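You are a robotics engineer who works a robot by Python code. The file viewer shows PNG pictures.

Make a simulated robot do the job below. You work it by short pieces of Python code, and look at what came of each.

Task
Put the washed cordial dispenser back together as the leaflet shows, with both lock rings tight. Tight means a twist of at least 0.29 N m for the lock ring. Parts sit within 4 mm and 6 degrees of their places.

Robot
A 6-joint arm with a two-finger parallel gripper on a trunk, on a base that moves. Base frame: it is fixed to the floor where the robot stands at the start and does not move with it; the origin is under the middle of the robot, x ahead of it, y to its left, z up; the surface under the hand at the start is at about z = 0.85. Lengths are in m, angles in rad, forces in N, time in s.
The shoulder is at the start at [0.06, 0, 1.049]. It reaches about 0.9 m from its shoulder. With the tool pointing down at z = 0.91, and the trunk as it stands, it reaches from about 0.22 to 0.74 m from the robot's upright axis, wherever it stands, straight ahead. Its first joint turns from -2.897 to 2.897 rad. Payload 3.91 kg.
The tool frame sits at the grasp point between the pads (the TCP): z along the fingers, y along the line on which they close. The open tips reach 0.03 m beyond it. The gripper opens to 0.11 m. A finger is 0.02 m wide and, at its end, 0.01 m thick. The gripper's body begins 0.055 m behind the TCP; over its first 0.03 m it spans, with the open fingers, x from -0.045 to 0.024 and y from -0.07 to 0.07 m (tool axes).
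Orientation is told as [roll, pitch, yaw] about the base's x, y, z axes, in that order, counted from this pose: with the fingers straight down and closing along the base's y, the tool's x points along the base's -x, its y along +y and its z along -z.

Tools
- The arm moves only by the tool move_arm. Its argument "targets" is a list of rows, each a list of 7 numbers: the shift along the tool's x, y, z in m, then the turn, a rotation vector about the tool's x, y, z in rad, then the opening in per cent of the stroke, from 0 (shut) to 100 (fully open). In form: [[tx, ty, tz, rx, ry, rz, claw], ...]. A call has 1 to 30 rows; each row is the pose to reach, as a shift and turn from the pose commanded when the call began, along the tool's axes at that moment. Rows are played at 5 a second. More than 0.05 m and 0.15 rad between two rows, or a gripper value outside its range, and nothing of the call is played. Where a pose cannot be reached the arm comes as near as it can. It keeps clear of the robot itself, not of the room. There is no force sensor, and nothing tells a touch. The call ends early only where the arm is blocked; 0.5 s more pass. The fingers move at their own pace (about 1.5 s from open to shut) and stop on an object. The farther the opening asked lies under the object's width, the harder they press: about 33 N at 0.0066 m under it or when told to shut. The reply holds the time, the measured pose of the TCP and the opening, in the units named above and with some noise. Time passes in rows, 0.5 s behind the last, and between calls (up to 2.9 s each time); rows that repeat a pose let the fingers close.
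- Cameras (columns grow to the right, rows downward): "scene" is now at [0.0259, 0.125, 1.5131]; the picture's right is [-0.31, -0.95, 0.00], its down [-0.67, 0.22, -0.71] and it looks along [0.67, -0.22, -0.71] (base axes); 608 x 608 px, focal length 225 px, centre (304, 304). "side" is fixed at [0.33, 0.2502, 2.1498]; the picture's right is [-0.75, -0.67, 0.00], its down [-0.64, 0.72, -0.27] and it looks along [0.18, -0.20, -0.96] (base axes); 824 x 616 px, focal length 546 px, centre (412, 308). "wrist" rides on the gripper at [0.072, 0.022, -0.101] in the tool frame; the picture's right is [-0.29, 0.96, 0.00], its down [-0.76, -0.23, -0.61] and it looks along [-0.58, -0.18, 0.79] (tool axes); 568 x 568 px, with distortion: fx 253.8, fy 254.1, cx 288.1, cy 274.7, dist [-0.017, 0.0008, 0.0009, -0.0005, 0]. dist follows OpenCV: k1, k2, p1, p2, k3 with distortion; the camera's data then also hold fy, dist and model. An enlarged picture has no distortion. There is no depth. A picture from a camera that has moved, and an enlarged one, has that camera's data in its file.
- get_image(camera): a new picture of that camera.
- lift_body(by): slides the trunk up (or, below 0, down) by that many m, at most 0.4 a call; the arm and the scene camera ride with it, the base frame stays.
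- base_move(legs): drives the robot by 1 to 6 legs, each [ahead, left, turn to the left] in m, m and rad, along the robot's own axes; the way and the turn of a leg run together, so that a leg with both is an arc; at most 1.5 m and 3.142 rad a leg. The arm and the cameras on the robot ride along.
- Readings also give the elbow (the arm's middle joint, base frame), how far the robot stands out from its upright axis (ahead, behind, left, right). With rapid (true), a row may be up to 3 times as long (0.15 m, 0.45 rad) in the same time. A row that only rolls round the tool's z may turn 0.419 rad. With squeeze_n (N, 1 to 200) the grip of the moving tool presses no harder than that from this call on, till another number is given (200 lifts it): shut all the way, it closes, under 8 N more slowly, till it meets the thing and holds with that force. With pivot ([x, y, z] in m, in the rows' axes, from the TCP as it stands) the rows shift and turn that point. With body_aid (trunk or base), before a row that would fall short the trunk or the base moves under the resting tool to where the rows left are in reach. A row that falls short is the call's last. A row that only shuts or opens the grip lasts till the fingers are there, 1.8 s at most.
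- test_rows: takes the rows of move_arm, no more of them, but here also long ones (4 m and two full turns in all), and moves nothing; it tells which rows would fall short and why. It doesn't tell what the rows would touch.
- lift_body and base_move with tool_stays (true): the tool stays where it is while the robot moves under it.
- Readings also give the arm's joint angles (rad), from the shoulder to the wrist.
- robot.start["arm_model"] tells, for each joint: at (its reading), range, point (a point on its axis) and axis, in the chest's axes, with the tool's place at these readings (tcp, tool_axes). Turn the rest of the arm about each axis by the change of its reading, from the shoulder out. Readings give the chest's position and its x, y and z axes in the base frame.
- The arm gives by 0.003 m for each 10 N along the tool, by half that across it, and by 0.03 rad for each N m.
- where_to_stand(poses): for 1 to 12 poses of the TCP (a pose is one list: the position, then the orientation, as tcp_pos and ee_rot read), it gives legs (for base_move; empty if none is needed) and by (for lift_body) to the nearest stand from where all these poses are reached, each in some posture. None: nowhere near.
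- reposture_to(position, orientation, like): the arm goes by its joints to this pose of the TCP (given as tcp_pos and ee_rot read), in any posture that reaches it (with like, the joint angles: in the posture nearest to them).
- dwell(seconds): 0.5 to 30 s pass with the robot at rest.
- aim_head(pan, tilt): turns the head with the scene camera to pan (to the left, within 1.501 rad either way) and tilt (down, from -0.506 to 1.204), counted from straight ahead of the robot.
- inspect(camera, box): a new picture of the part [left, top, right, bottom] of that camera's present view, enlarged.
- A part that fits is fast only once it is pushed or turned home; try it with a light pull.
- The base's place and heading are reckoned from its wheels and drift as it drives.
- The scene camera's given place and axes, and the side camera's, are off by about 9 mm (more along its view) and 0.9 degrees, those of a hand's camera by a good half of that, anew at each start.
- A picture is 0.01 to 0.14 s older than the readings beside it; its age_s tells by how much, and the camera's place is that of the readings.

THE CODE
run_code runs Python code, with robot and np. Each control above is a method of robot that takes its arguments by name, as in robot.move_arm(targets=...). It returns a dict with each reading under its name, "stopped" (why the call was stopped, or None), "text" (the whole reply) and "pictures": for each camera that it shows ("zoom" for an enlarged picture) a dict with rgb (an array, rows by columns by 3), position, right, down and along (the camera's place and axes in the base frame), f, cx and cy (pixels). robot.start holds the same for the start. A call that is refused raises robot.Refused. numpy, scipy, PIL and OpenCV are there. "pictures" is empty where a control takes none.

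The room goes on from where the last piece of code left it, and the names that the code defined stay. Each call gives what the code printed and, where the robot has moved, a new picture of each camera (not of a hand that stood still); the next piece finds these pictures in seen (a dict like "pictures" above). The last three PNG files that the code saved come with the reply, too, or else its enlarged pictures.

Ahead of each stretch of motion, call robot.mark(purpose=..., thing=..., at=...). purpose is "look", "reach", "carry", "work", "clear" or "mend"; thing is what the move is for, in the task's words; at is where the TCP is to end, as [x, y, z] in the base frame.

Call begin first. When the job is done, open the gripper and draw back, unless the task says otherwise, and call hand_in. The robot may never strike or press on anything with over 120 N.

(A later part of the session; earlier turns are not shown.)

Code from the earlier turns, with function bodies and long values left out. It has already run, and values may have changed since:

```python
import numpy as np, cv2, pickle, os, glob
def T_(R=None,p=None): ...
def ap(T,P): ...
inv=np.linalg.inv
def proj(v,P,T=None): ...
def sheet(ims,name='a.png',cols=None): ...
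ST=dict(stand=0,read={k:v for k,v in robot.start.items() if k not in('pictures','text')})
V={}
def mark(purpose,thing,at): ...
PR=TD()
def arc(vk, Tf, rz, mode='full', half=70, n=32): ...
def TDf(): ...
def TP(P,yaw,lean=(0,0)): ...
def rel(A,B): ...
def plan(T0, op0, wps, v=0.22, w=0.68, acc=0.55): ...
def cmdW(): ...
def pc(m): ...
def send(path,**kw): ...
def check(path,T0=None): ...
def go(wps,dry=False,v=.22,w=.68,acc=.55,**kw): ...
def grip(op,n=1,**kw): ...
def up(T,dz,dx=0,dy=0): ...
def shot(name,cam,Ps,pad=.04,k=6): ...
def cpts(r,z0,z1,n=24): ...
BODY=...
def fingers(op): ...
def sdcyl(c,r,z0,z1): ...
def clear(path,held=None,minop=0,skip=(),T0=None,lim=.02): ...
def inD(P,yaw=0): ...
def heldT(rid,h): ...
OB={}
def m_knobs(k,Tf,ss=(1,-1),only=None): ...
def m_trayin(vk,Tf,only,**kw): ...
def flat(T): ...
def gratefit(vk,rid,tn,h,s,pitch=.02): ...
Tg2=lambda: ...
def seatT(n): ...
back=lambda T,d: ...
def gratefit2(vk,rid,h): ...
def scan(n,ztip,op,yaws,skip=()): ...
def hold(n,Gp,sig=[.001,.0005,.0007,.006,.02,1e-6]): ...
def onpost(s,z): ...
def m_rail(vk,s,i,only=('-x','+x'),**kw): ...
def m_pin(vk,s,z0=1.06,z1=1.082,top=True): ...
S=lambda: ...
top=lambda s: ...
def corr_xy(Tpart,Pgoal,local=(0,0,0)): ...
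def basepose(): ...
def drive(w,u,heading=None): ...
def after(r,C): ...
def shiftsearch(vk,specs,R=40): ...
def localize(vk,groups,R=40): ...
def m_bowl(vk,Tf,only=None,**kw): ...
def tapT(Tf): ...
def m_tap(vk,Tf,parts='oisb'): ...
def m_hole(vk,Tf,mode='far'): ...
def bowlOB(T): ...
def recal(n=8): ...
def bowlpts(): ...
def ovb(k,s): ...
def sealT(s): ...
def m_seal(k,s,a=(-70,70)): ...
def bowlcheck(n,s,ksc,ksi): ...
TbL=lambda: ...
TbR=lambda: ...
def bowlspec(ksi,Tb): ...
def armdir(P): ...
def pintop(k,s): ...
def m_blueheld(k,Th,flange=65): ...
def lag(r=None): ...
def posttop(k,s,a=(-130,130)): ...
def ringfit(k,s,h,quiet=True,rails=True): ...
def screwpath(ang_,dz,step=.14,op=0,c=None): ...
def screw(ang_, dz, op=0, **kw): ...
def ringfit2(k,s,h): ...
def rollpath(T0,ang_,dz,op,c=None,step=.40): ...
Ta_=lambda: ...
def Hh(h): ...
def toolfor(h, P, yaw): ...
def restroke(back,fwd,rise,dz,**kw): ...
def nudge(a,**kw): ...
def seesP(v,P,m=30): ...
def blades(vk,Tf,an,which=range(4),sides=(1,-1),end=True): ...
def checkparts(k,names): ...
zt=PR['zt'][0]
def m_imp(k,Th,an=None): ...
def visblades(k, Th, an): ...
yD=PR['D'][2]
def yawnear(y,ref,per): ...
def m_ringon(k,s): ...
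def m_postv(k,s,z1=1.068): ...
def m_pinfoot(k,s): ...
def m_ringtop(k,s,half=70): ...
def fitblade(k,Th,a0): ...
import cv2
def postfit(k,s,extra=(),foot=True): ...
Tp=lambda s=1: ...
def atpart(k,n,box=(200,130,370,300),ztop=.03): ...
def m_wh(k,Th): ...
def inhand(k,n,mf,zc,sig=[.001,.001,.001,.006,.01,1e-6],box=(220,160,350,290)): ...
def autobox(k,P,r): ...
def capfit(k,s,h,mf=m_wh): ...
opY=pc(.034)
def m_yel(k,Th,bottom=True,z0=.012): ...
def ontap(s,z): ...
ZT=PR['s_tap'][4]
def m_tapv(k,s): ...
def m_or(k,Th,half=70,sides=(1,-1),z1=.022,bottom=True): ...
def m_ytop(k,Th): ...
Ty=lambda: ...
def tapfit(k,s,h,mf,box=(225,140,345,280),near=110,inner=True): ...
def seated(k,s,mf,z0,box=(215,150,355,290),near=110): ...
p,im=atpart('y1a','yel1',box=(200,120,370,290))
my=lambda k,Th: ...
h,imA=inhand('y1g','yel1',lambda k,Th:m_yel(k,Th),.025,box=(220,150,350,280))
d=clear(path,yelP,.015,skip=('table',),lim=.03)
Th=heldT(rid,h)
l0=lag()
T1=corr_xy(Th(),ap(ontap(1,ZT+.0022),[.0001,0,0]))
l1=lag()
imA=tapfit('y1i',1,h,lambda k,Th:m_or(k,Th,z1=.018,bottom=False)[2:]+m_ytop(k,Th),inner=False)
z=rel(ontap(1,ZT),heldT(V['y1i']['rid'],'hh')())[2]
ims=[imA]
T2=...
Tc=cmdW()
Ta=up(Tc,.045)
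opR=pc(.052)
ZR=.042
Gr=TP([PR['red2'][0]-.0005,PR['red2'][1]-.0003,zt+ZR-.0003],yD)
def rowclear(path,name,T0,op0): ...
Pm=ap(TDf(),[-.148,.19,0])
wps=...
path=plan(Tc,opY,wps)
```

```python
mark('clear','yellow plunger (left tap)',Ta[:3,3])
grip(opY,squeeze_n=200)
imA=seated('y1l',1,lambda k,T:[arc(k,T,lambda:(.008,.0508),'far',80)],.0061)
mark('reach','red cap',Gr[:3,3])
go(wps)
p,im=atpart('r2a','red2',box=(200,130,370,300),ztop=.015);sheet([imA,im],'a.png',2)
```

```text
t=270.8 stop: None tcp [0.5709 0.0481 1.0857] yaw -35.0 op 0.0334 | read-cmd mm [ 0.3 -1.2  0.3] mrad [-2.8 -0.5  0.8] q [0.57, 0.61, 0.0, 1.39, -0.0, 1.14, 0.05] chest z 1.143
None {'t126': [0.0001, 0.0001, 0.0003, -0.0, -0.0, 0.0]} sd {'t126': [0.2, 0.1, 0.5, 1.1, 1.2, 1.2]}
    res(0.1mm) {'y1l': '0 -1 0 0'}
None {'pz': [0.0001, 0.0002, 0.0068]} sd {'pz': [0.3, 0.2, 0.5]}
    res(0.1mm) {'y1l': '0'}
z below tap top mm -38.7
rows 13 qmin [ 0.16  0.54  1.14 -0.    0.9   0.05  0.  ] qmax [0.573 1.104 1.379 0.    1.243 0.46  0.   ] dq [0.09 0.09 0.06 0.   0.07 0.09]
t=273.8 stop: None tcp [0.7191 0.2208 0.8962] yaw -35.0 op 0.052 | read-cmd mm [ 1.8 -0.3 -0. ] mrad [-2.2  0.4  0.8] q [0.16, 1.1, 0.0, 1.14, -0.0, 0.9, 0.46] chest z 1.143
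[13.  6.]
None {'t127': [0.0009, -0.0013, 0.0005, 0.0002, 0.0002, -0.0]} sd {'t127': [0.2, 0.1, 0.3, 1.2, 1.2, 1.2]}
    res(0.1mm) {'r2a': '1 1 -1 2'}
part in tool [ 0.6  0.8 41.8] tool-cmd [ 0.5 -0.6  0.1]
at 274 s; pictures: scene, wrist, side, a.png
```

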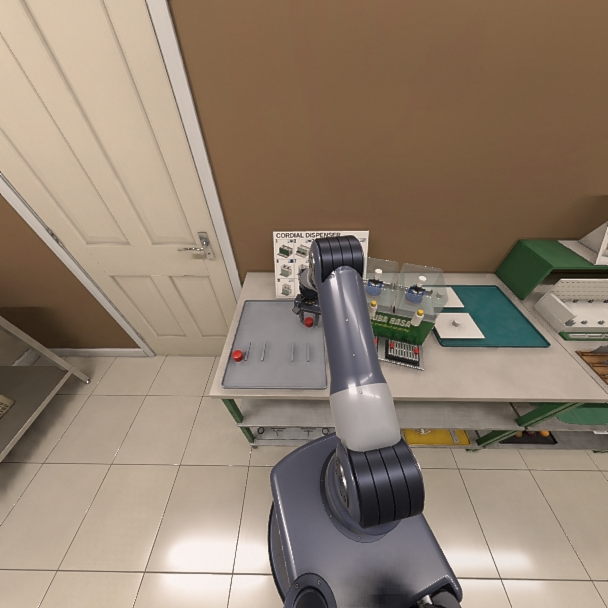

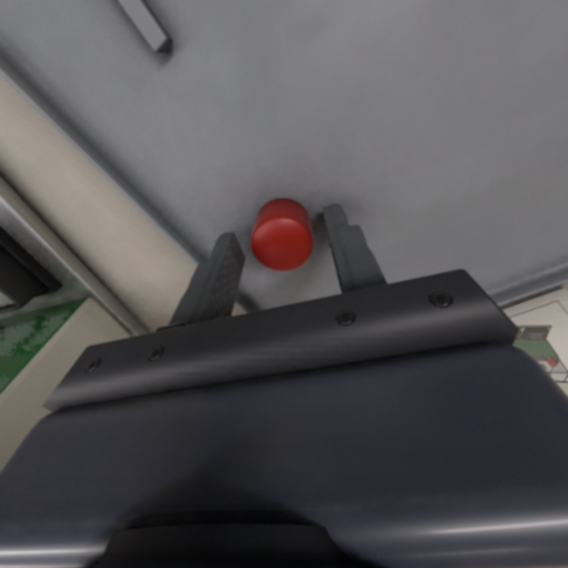

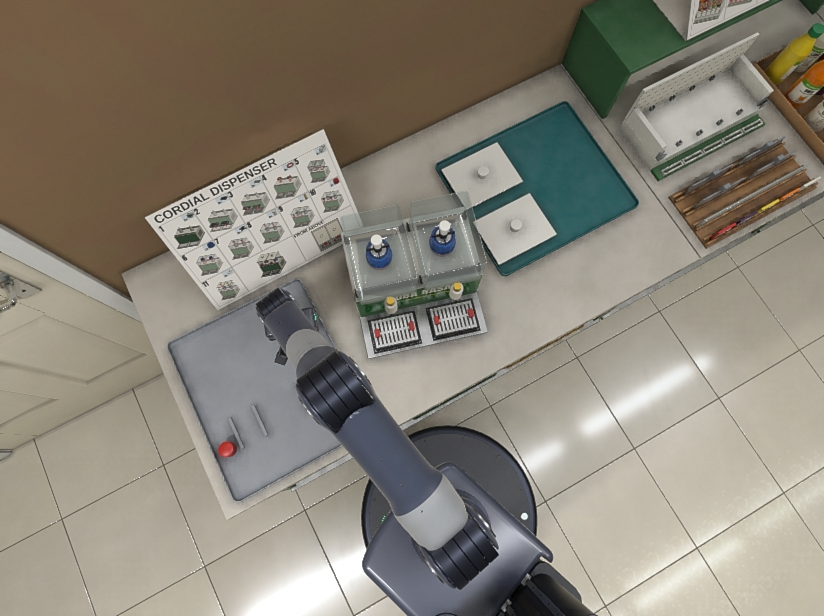

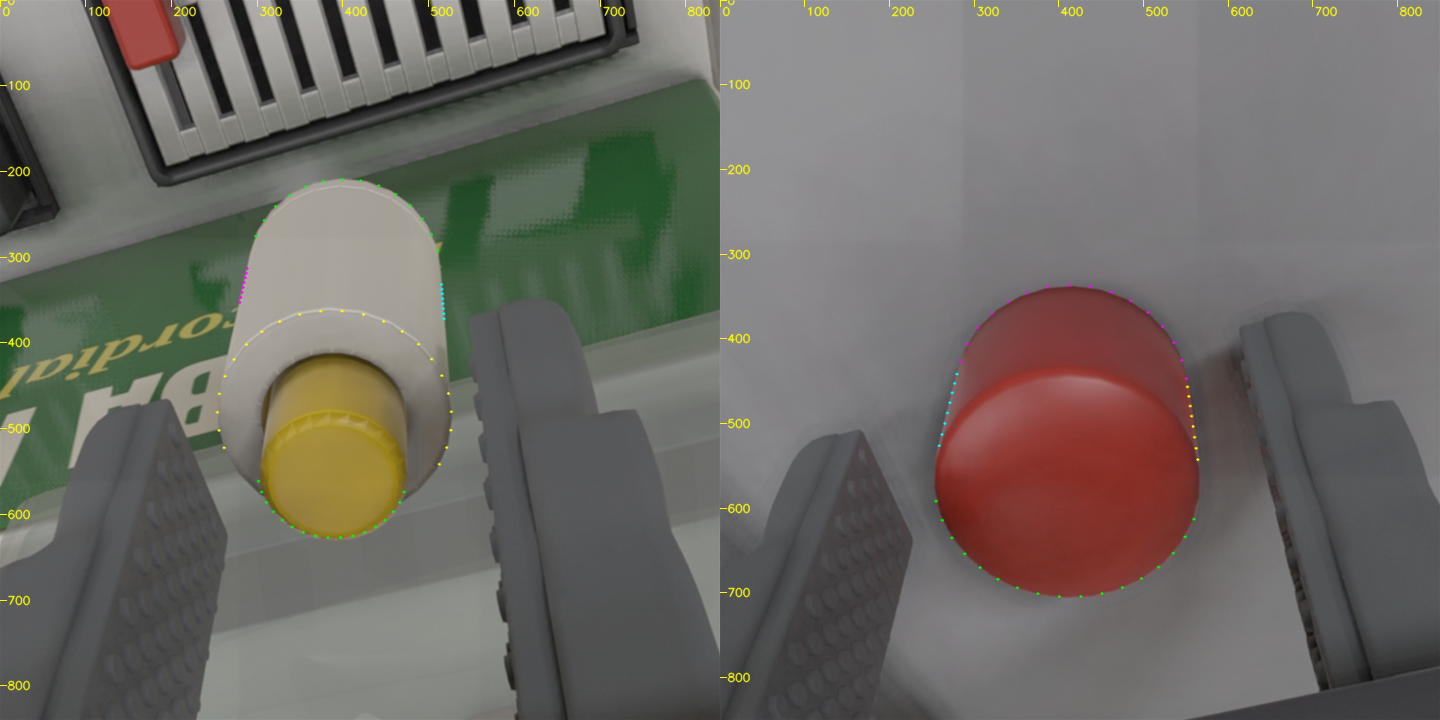

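```python
grip(0,squeeze_n=32)
def m_red(k,Th):
    S=lambda:PR['s_red']
    return [arc(k,Th,lambda:(S()[0],S()[1]),'far',50),arc(k,Th,lambda:(S()[0],0),'near',70)]
h,imA=inhand('r2g','red2',m_red,.013,box=(215,160,355,295))
assert .031<ST['read']['opening']<.036
redP=ap(Hh(h),cpts(.0173,0,.027))
Hv=toolfor(h,ontap(-1,ZT+.0165)[:3,3]+[0,-.0003,0],yD);Tc=cmdW()
Pm=ap(TDf(),[-.165,.16,0]);Pm[2]=Hv[2,3]+.018
Pn=ap(TDf(),[-.150,-.03,0]);Pn[2]=Hv[2,3]+.018
wps=[dict(T=up(Tc,.09),op=0,r=.05),dict(T=TP(Pm,yD),op=0,r=.06),dict(T=TP(Pn,yD),op=0,r=.03),dict(T=up(Hv,.016),op=0,r=.012),dict(T=Hv,op=0,v=.12)]
path=plan(Tc,0,wps);d=clear(path,redP,.034,skip=('table',),lim=.03)
print(np.round([inD(p[0][:3,3]) for p in path],3))
sheet([imA],'a.png',1)
```

```text
t=274.5 stop: None tcp [0.7191 0.2211 0.8966] yaw -35.0 op 0.0334 | read-cmd mm [1.8 0.  0.4] mrad [-2.7  3.1  0.8] q [0.16, 1.1, 0.0, 1.13, -0.0, 0.9, 0.46] chest z 1.143
[10.  2.]
None {'h_red2': [0.0004, 0.0008, 0.0001, -0.0005, 0.0007, -0.0]} sd {'h_red2': [0.2, 0.2, 0.4, 5.8, 9.6, 0.0]}
    res(0.1mm) {'r2g': '0 0'}
in hand [ 0.5  0.2 42.1]
clear mm: {'held-bowlR': np.float64(3.3), 'fing-bowlR': np.float64(9.1), 'held-plR': np.float64(9.5), 'fing-plR': np.float64(18.4), 'held-plL': np.float64(24.1)}
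[[ 1.344 -0.311  0.906]
 [ 1.344 -0.311  0.936]
 [ 1.338 -0.311  0.977]
 [ 1.316 -0.309  1.013]
 [ 1.287 -0.306  1.042]
 [ 1.257 -0.304  1.071]
 [ 1.226 -0.302  1.1  ]
 [ 1.191 -0.305  1.122]
 [ 1.153 -0.318  1.132]
 [ 1.114 -0.335  1.133]
 [ 1.076 -0.352  1.133]
 [ 1.038 -0.37   1.132]
 [ 1.006 -0.395  1.132]
 [ 0.989 -0.416  1.124]
 [ 0.989 -0.417  1.115]]
at 275 s; pictures: scene, wrist, side, a.png
```

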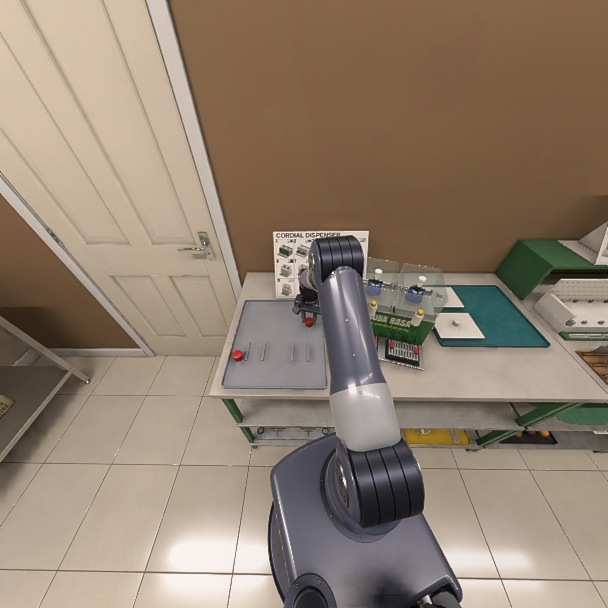

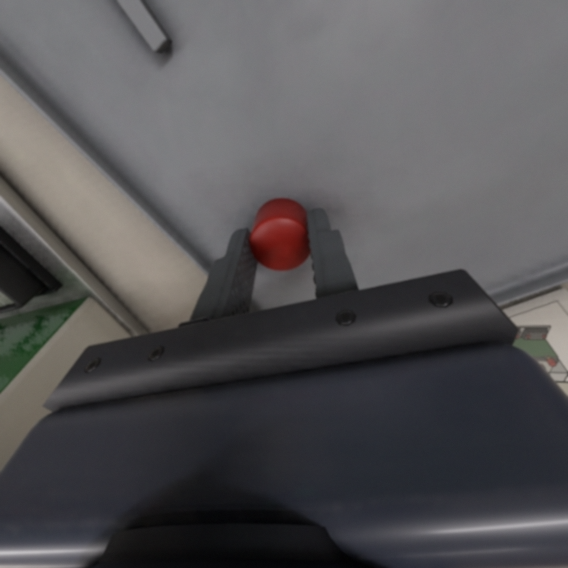

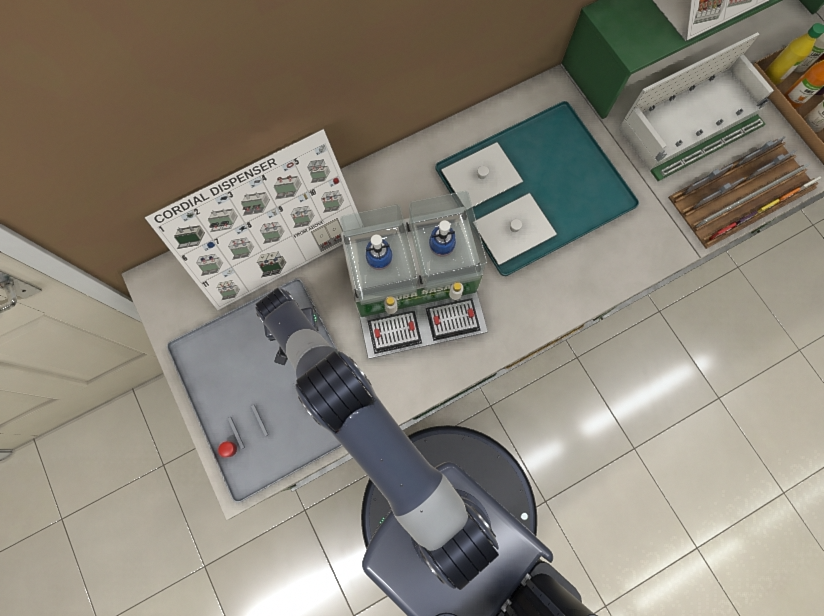

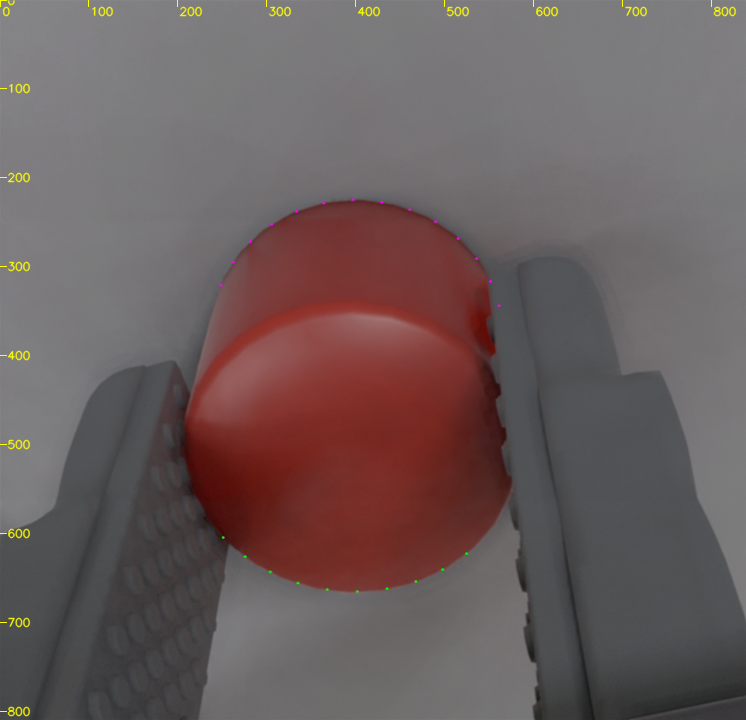

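```python
Hv=toolfor(h,ap(ontap(-1,ZT+.0165),[-.0008,-.0002,0]),yD)
wps[-2]=dict(T=up(Hv,.016)@T_(p=[.003,0,0]),op=0,r=.012);wps[-1]=dict(T=Hv,op=0,v=.12)
mark('carry','red cap (right tap)',toolfor(h,ontap(-1,ZT-.01)[:3,3],yD)[:3,3])
go(wps)
im=tapfit('r2h',-1,h,m_red,box=(215,140,355,290),near=45,inner=False);sheet([im],'a.png',1)
```

```text
rows 15 qmin [ 0.16  0.46  1.15  0.    0.91 -0.26  0.  ] qmax [0.878 1.08  1.46  0.001 1.255 0.458 0.   ] dq [0.09 0.1  0.07 0.   0.06 0.09]
t=278.7 stop: None tcp [ 0.4866 -0.069   1.1143] yaw -35.0 op 0.0334 | read-cmd mm [ 0.7  0.  -0.2] mrad [-1.   2.   0.8] q [0.87, 0.61, 0.0, 1.3, -0.0, 1.23, -0.25] chest z 1.143
None {'t129': [-0.0001, 0.0001, 0.0002, -0.0002, -0.0003, -0.0004]} sd {'t129': [0.1, 0.1, 0.3, 1.1, 1.1, 0.7]}
    res(0.1mm) {'r2h': '0 -1 1 0', 'r2ht': '_ 0 0'}
None {'hh': [0.0, 0.0, 0.0001, -0.0003, 0.002, -0.0]} sd {'hh': [0.2, 0.1, 0.5, 4.9, 17.4, 0.0]}
    res(0.1mm) {'r2h': '0 0'}
part [ -0.1   0.3  16.2 -11.1   2.2   1.9] tool-cmd [ 0.9  0.1 -0.4] slip [ 0.   0.   0.1 -0.3  2.  -0. ]
at 279 s; pictures: scene, wrist, side, a.png
```

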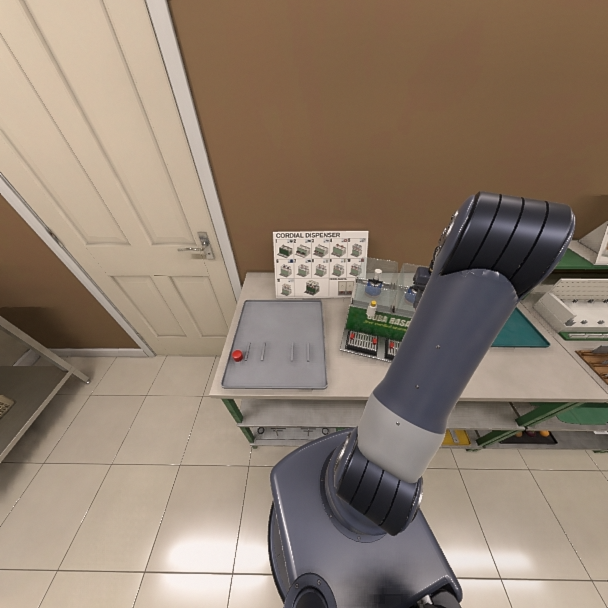

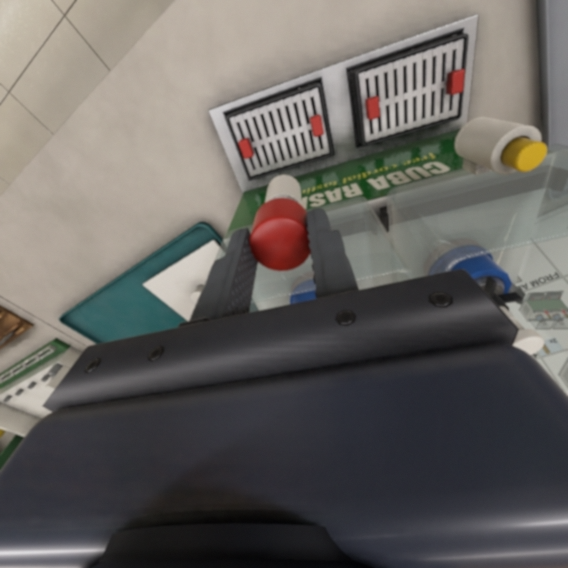

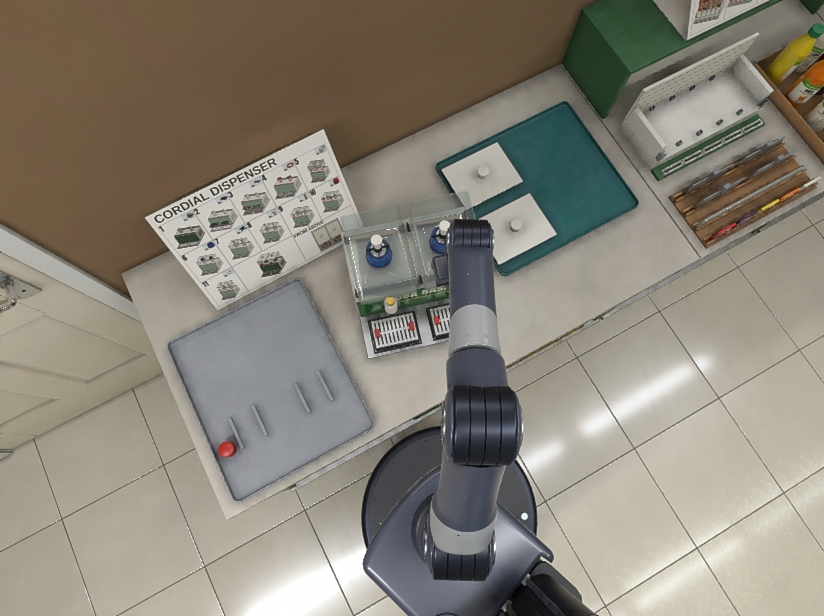

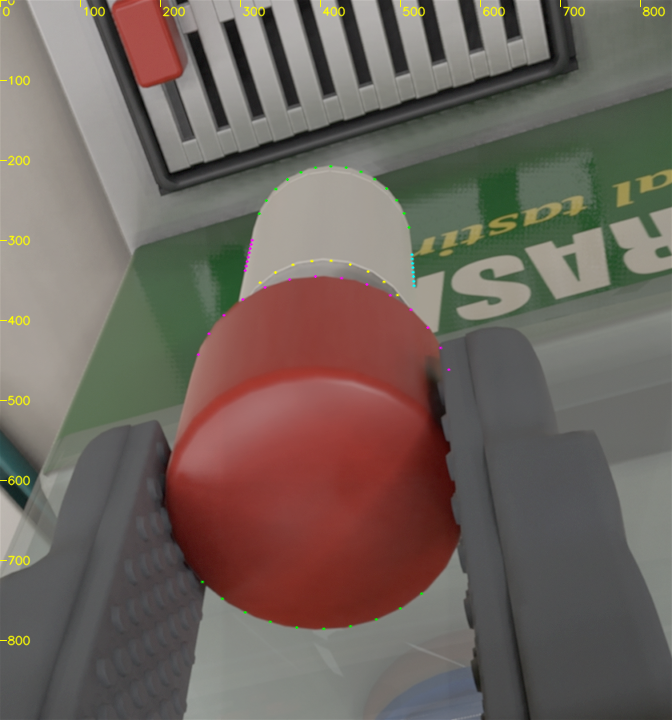

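```python
l0=lag();Th=heldT(V['r2h']['rid'],'hh')
T1=corr_xy(Th(),ap(ontap(-1,ZT+.012),[.0002,0,0]));T2=up(T1,-.016)
go([dict(T=T1,op=0,r=.002,v=.05),dict(T=T2,op=0,v=.04)])
print('lag',l0,lag())
im=tapfit('r2i',-1,h,m_red,box=(215,150,355,290),near=0,inner=False);sheet([im],'a.png',1)
```

```text
move mm [ 0.1 -0.4 -4.2]
rows 3 qmin [ 0.87  0.62  1.3   0.    1.18 -0.25  0.  ] qmax [ 0.872  0.635  1.321  0.     1.219 -0.253  0.   ] dq [0.   0.01 0.01 0.   0.02 0.  ]
t=279.6 stop: None tcp [ 0.4878 -0.0695  1.0934] yaw -35.0 op 0.0334 | read-cmd mm [ 1.8 -0.1 -0.9] mrad [-1.   2.   0.8] q [0.87, 0.64, 0.0, 1.32, -0.0, 1.18, -0.25] chest z 1.143
lag -0.0005473523666053026 0.0003719455803210536
None {'t130': [0.0006, 0.0003, -0.0007, -0.0003, 0.0001, -0.0008]} sd {'t130': [0.1, 0.1, 0.3, 1.1, 1.2, 0.7]}
    res(0.1mm) {'r2i': '0 -1 1', 'r2it': '_ -1 0'}
None {'hh': [0.0, 0.0, 0.0, -0.0003, 0.0016, -0.0]} sd {'hh': [0.2, 0.1, 0.5, 4.9, 17.4, 0.0]}
    res(0.1mm) {'r2i': '0 0'}
part [  0.3   0.4  -2.4 -11.8   1.4   2.1] tool-cmd [1.2 0.5 1.2] slip [ 0.   0.   0.  -0.3  1.6 -0. ]
at 280 s; pictures: scene, wrist, side, a.png
```

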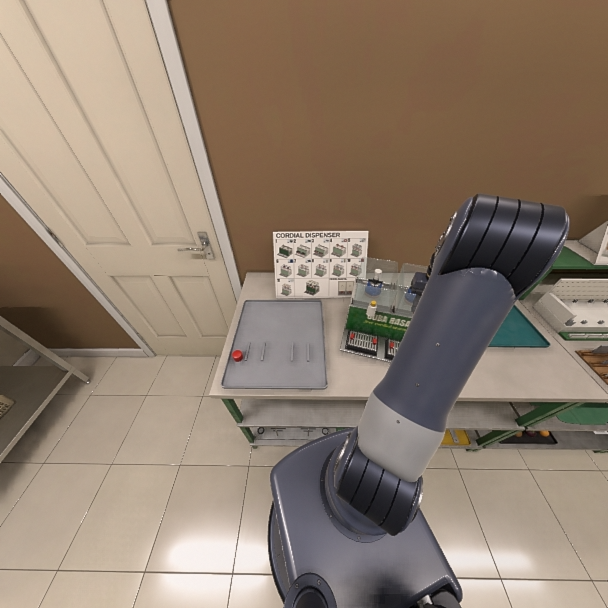

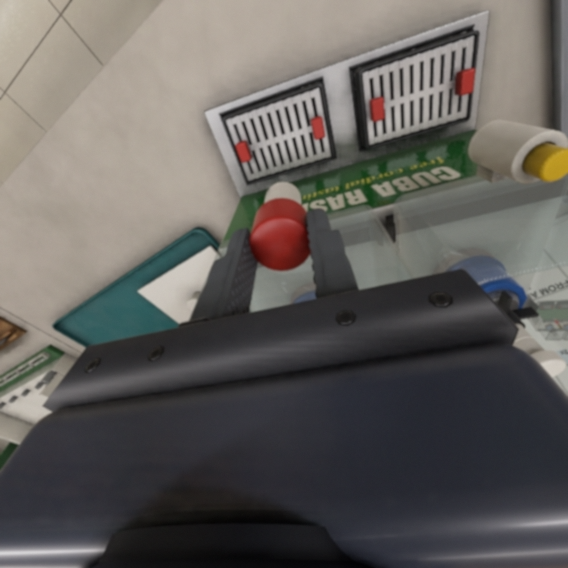

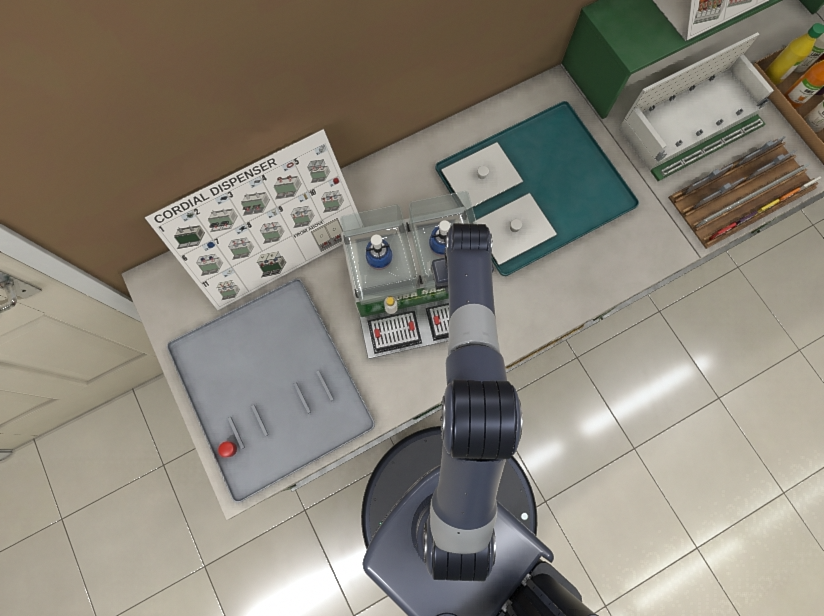

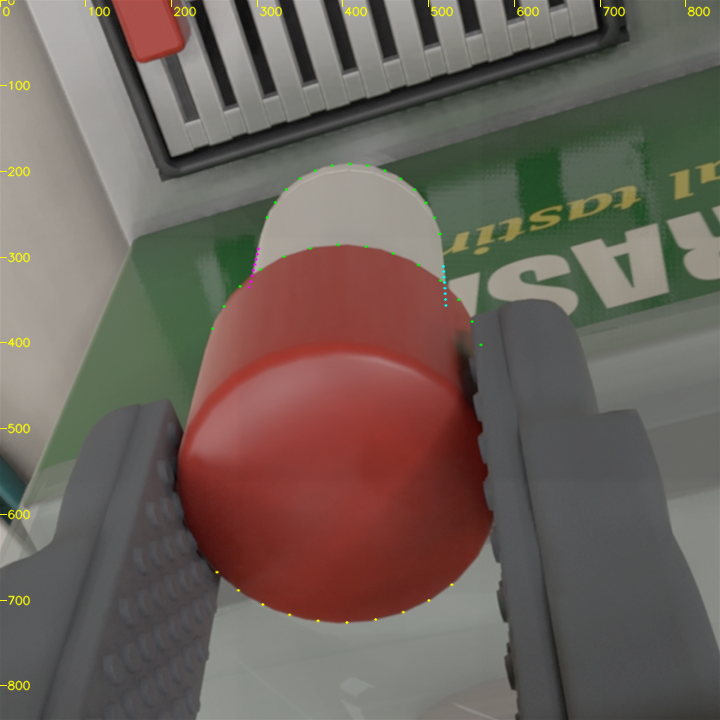

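```python
mark('work','red cap (right tap)',up(cmdW(),-.007)[:3,3])
go([dict(T=up(cmdW(),-.011),op=0,v=.03)])
print('lag',lag())
im=tapfit('r2j',-1,h,m_red,box=(215,150,355,290),near=0,inner=False);sheet([im],'a.png',1)
```

```text
rows 3 qmin [ 0.87  0.64  1.33  0.    1.16 -0.25  0.  ] qmax [ 0.872  0.649  1.335  0.     1.176 -0.253  0.   ] dq [0.   0.01 0.01 0.   0.01 0.  ]
t=280.4 stop: None tcp [ 0.4878 -0.0692  1.0883] yaw -35.0 op 0.0334 | read-cmd mm [1.8 0.2 5. ] mrad [-3.8  1.5  0.8] q [0.87, 0.64, 0.0, 1.33, -0.0, 1.17, -0.25] chest z 1.143
lag 0.0054219819429948135
None {'t131': [0.0004, 0.0004, -0.0005, -0.0003, 0.0001, -0.0003]} sd {'t131': [0.1, 0.1, 0.2, 1.1, 1.2, 0.8]}
    res(0.1mm) {'r2j': '0 0 _', 'r2jt': '0 0 0'}
None {'hh': [0.0, -0.0, 0.0001, -0.0002, 0.0015, -0.0]} sd {'hh': [0.2, 0.1, 0.5, 4.9, 17.4, 0.0]}
    res(0.1mm) {'r2j': '0 0'}
part [  0.1   0.7  -8.2 -13.1  -0.8   1.7] tool-cmd [1.2 0.9 6.4] slip [ 0.  -0.   0.1 -0.2  1.5 -0. ]
at 280 s; pictures: scene, wrist, side, a.png
```

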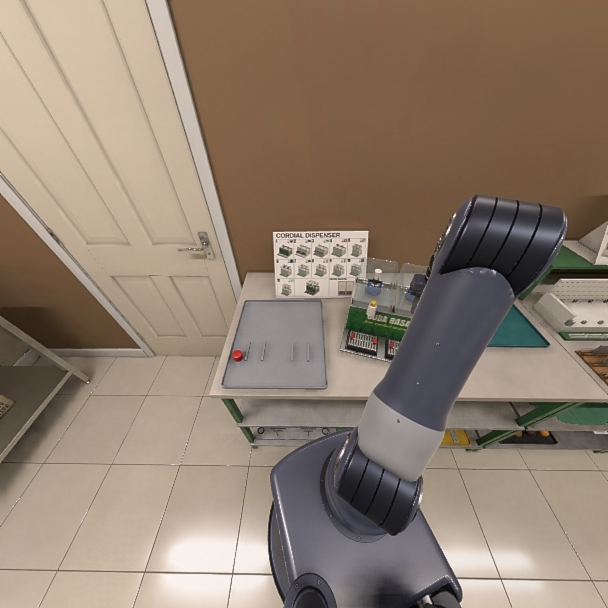

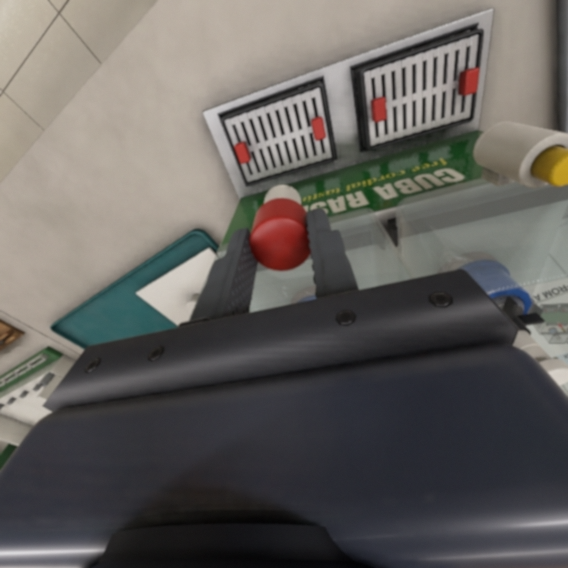

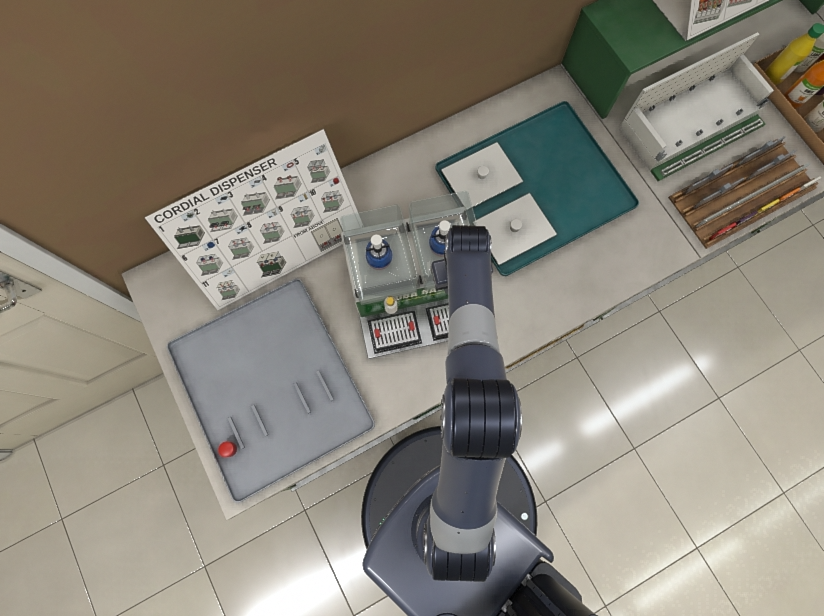

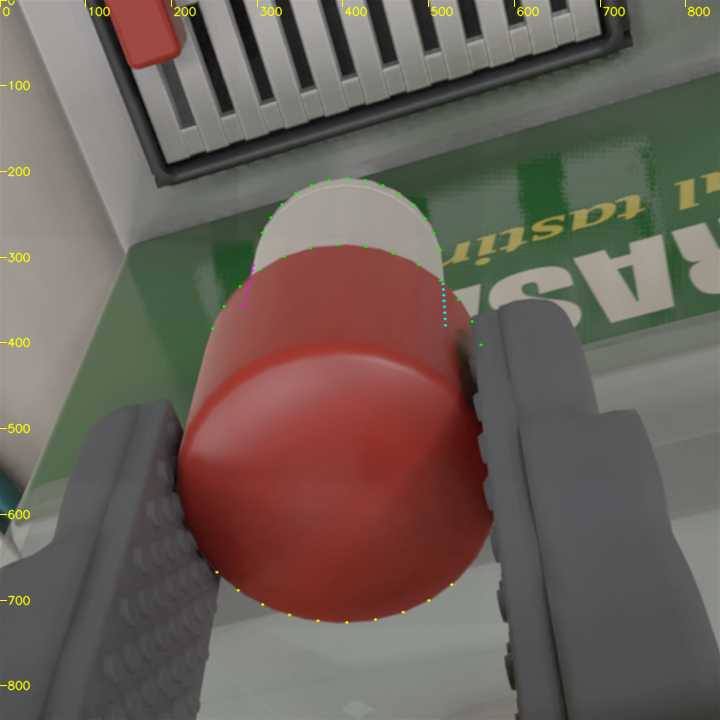

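```python
T0=cmdW()
send([(up(T0,-.003),0)])
print('lag',lag());imA=tapfit('r2k',-1,h,m_red,box=(215,150,355,290),near=0,inner=False)
def gap(k):
    v=V[k];col=v['rgb'][150:420,398:408].astype(float).mean(1);red=col[:,0]-col[:,1];g=col.mean(1)
    i=np.argmax(np.diff(red));j=np.argmax(np.diff(g)[:i-20]);return j+150,i+150
print([gap(k_) for k_ in('r2i','r2j','r2k')])
sheet([imA],'a.png',1)
```

```text
t=280.8 stop: None tcp [ 0.4878 -0.0692  1.0883] yaw -35.0 op 0.0334 | read-cmd mm [1.8 0.2 8. ] mrad [-4.5 -2.9  0.8] q [0.87, 0.64, 0.0, 1.33, -0.0, 1.17, -0.25] chest z 1.144
lag 0.008447857522300817
None {'t132': [0.0006, 0.0003, -0.0001, -0.0003, 0.0002, 0.0001]} sd {'t132': [0.1, 0.1, 0.2, 1.1, 1.2, 0.8]}
    res(0.1mm) {'r2k': '0 0 _', 'r2kt': '0 0 0'}
None {'hh': [0.0, -0.0, 0.0001, -0.0001, 0.0018, 0.0]} sd {'hh': [0.2, 0.1, 0.5, 4.9, 17.4, 0.0]}
    res(0.1mm) {'r2k': '0 0'}
part [  0.1   0.6  -8.2 -12.4  -3.3   2.1] tool-cmd [1.1 0.9 9.4] slip [ 0.  -0.   0.1 -0.1  1.8  0. ]
[(np.int64(190), np.int64(285)), (np.int64(207), np.int64(285)), (np.int64(207), np.int64(284))]
at 281 s; pictures: scene, wrist, side, a.png
```

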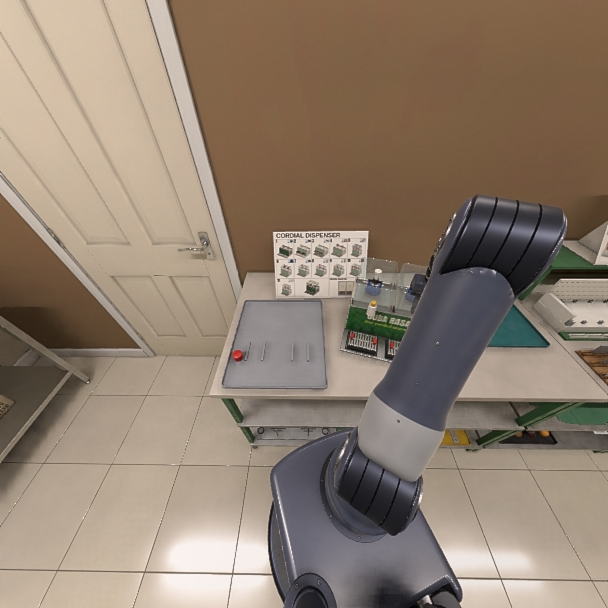

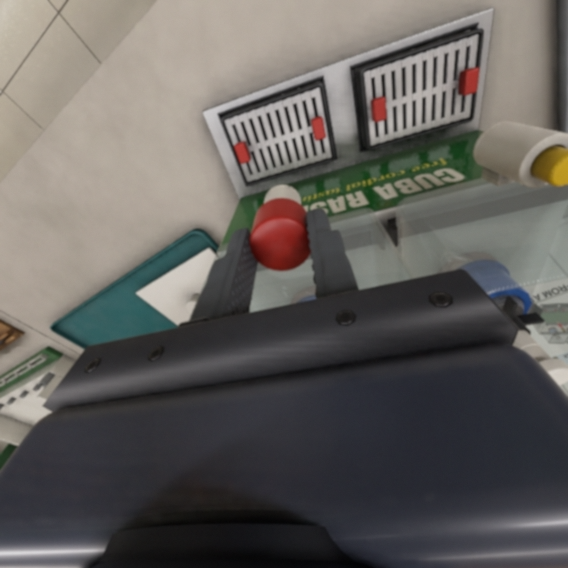

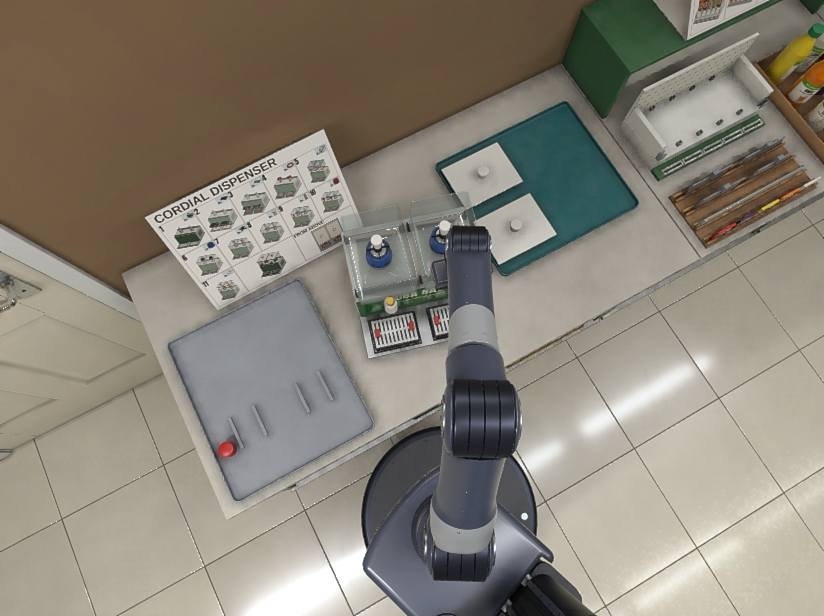

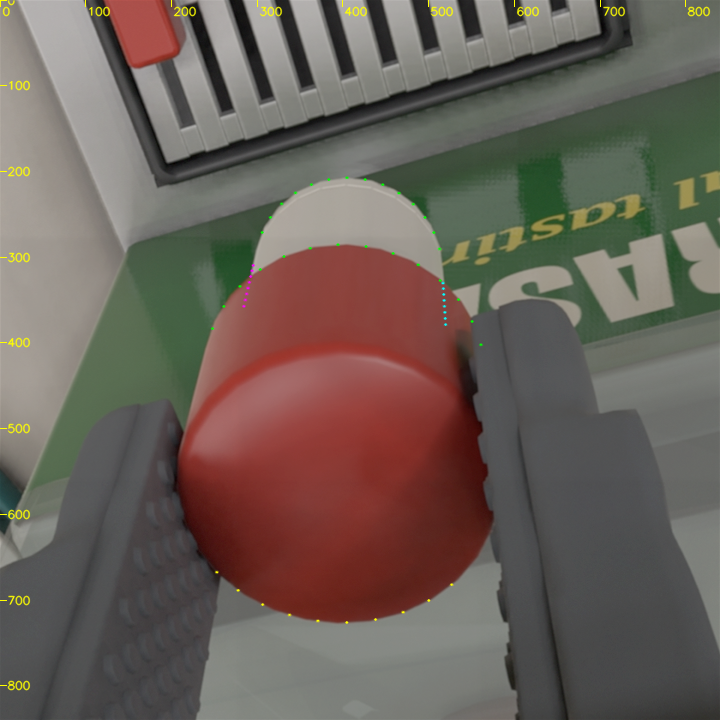

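```python
T0=cmdW()
send([(up(T0,.005),0),(up(T0,.0107),0)])
print('lag',lag());imA=tapfit('r2l',-1,h,m_red,box=(215,150,355,290),near=0,inner=False)
print(gap('r2l'))
sheet([imA],'a.png',1)
```

```text
t=281.6 stop: None tcp [ 0.4865 -0.0705  1.0906] yaw -35.0 op 0.0334 | read-cmd mm [ 0.5 -1.1 -0.4] mrad [-3.6  0.1 -0.2] q [0.87, 0.64, 0.0, 1.33, -0.0, 1.17, -0.25] chest z 1.143
lag -0.00020499141801333387
None {'t133': [0.0004, -0.0, 0.0002, 0.0001, 0.0001, -0.0003]} sd {'t133': [0.1, 0.1, 0.2, 1.1, 1.2, 0.8]}
    res(0.1mm) {'r2l': '0 _ _', 'r2lt': '0 0 0'}
None {'hh': [-0.0, 0.0, 0.0001, -0.0003, 0.0025, -0.0]} sd {'hh': [0.2, 0.1, 0.5, 4.9, 17.4, 0.0]}
    res(0.1mm) {'r2l': '0 0'}
part [ -0.3   0.4  -7.2 -13.1  -0.    2. ] tool-cmd [ 0.7  0.9 -0.3] slip [-0.   0.   0.1 -0.3  2.5 -0. ]
(np.int64(208), np.int64(284))
at 282 s; pictures: scene, wrist, side, a.png
```

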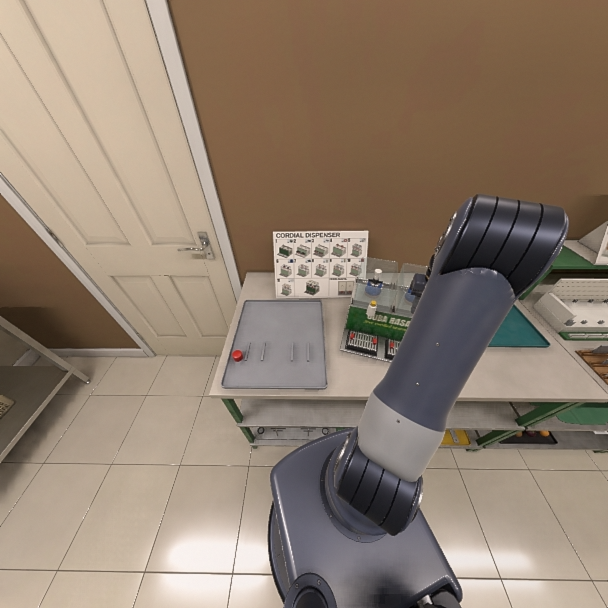

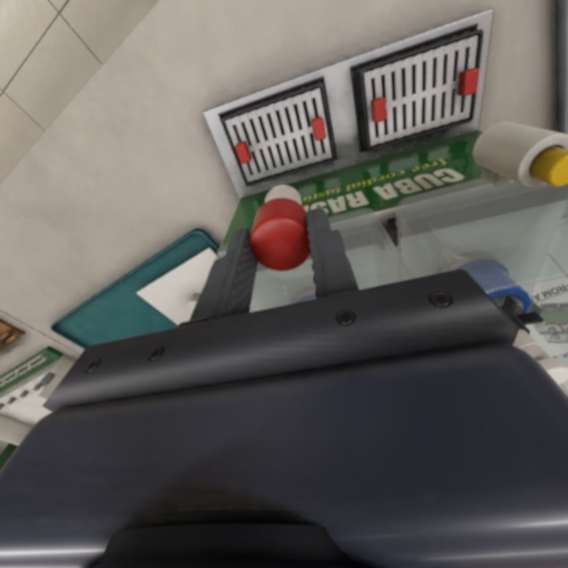

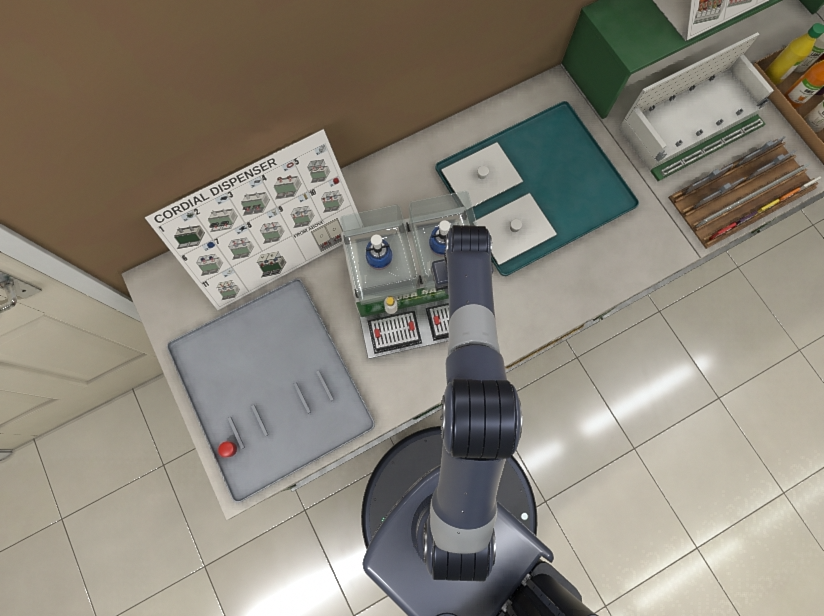

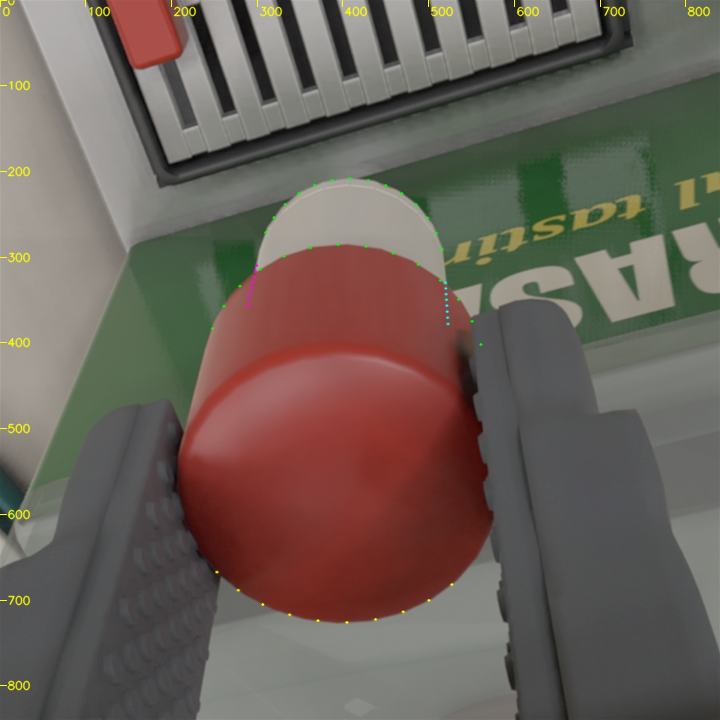

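```python
for n in['p_lfTL','p_lfTR','p_lfBL']: print(n,PR[n])
TL,TR,BL=PR['p_lfTL'][:3],PR['p_lfTR'][:3],PR['p_lfBL'][:3]
Pf=TL+.42*(TR-TL)+.85*(BL-TL)
res=[]
for k_,v in V.items():
    try:
        uv=proj(v,Pf);H_,W_=v['rgb'].shape[:2]
        front=(inv(v['Tn'])@np.r_[Pf,1])[2]>0
        if front and 20<uv[0]<W_-20 and 20<uv[1]<H_-20:
            s=np.linalg.norm(proj(v,Pf+.01*(TR-TL)/np.linalg.norm(TR-TL))-uv);s2=np.linalg.norm(proj(v,Pf+.01*(BL-TL)/np.linalg.norm(BL-TL))-uv);res.append((k_,round(s,1),round(s2,1)))
    except Exception as e: pass
print(res)
import glob
fs=sorted(glob.glob('*.png'));print(len(fs),fs[:10],fs[-30:])
```

```text
p_lfTL [1.059  0.2704 1.1156]
p_lfTR [ 0.9319 -0.1293  1.1155]
p_lfBL [0.9163 0.3158 0.856 ]
[('side0', np.float64(24.7), np.float64(20.0)), ('scene0', np.float64(13.7), np.float64(13.7)), ('wrist0', np.float64(15.4), np.float64(16.4)), ('scene1', np.float64(12.8), np.float64(12.6)), ('wrist1', np.float64(17.6), np.float64(17.2)), ('scene3', np.float64(12.8), np.float64(12.6)), ('scene24', np.float64(12.9), np.float64(12.7)), ('scene29', np.float64(12.9), np.float64(12.7)), ('scene30', np.float64(12.9), np.float64(12.7)), ('scene31', np.float64(12.9), np.float64(12.7)), ('scene34', np.float64(12.8), np.float64(12.6)), ('w34', np.float64(18.5), np.float64(18.0)), ('sc_p1', np.float64(12.8), np.float64(12.6)), ('sc_p5', np.float64(12.8), np.float64(12.6)), ('sc_p6', np.float64(12.8), np.float64(12.6))]
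7 ['a.png', 'b.png', 'c.png', 'd1.png', 'd2.png', 'e.png', 'f1.png'] ['a.png', 'b.png', 'c.png', 'd1.png', 'd2.png', 'e.png', 'f1.png']
at 282 s; pictures: none, as the robot has not moved
```

```python
def rectify(v,u0,u1,w0,w1,s=12000):
    eu=TR-TL;ew=BL-TL;W_=int((u1-u0)*np.linalg.norm(eu)*s);H_=int((w1-w0)*np.linalg.norm(ew)*s)
    U,Wv=np.meshgrid(np.linspace(u0,u1,W_),np.linspace(w0,w1,H_));P=TL+U[...,None]*eu+Wv[...,None]*ew
    uv=proj(v,P.reshape(-1,3)).reshape(H_,W_,2).astype(np.float32)
    return cv2.remap(v['rgb'],uv[...,0],uv[...,1],cv2.INTER_CUBIC)
acc=[]
for i in range(4):
    shot('sd_lf','side',np.array([TL+a*(TR-TL)+b*(BL-TL) for a in(.3,.54) for b in(.7,.99)]),.003)
    acc.append(rectify(V['sd_lf'],.30,.54,.70,.99).astype(float))
imF=np.mean(acc,0).astype(np.uint8);print(imF.shape)
sheet([imF],'a.png',1)
```

```text
(1042, 1207, 3)
at 282 s; pictures: a.png
```

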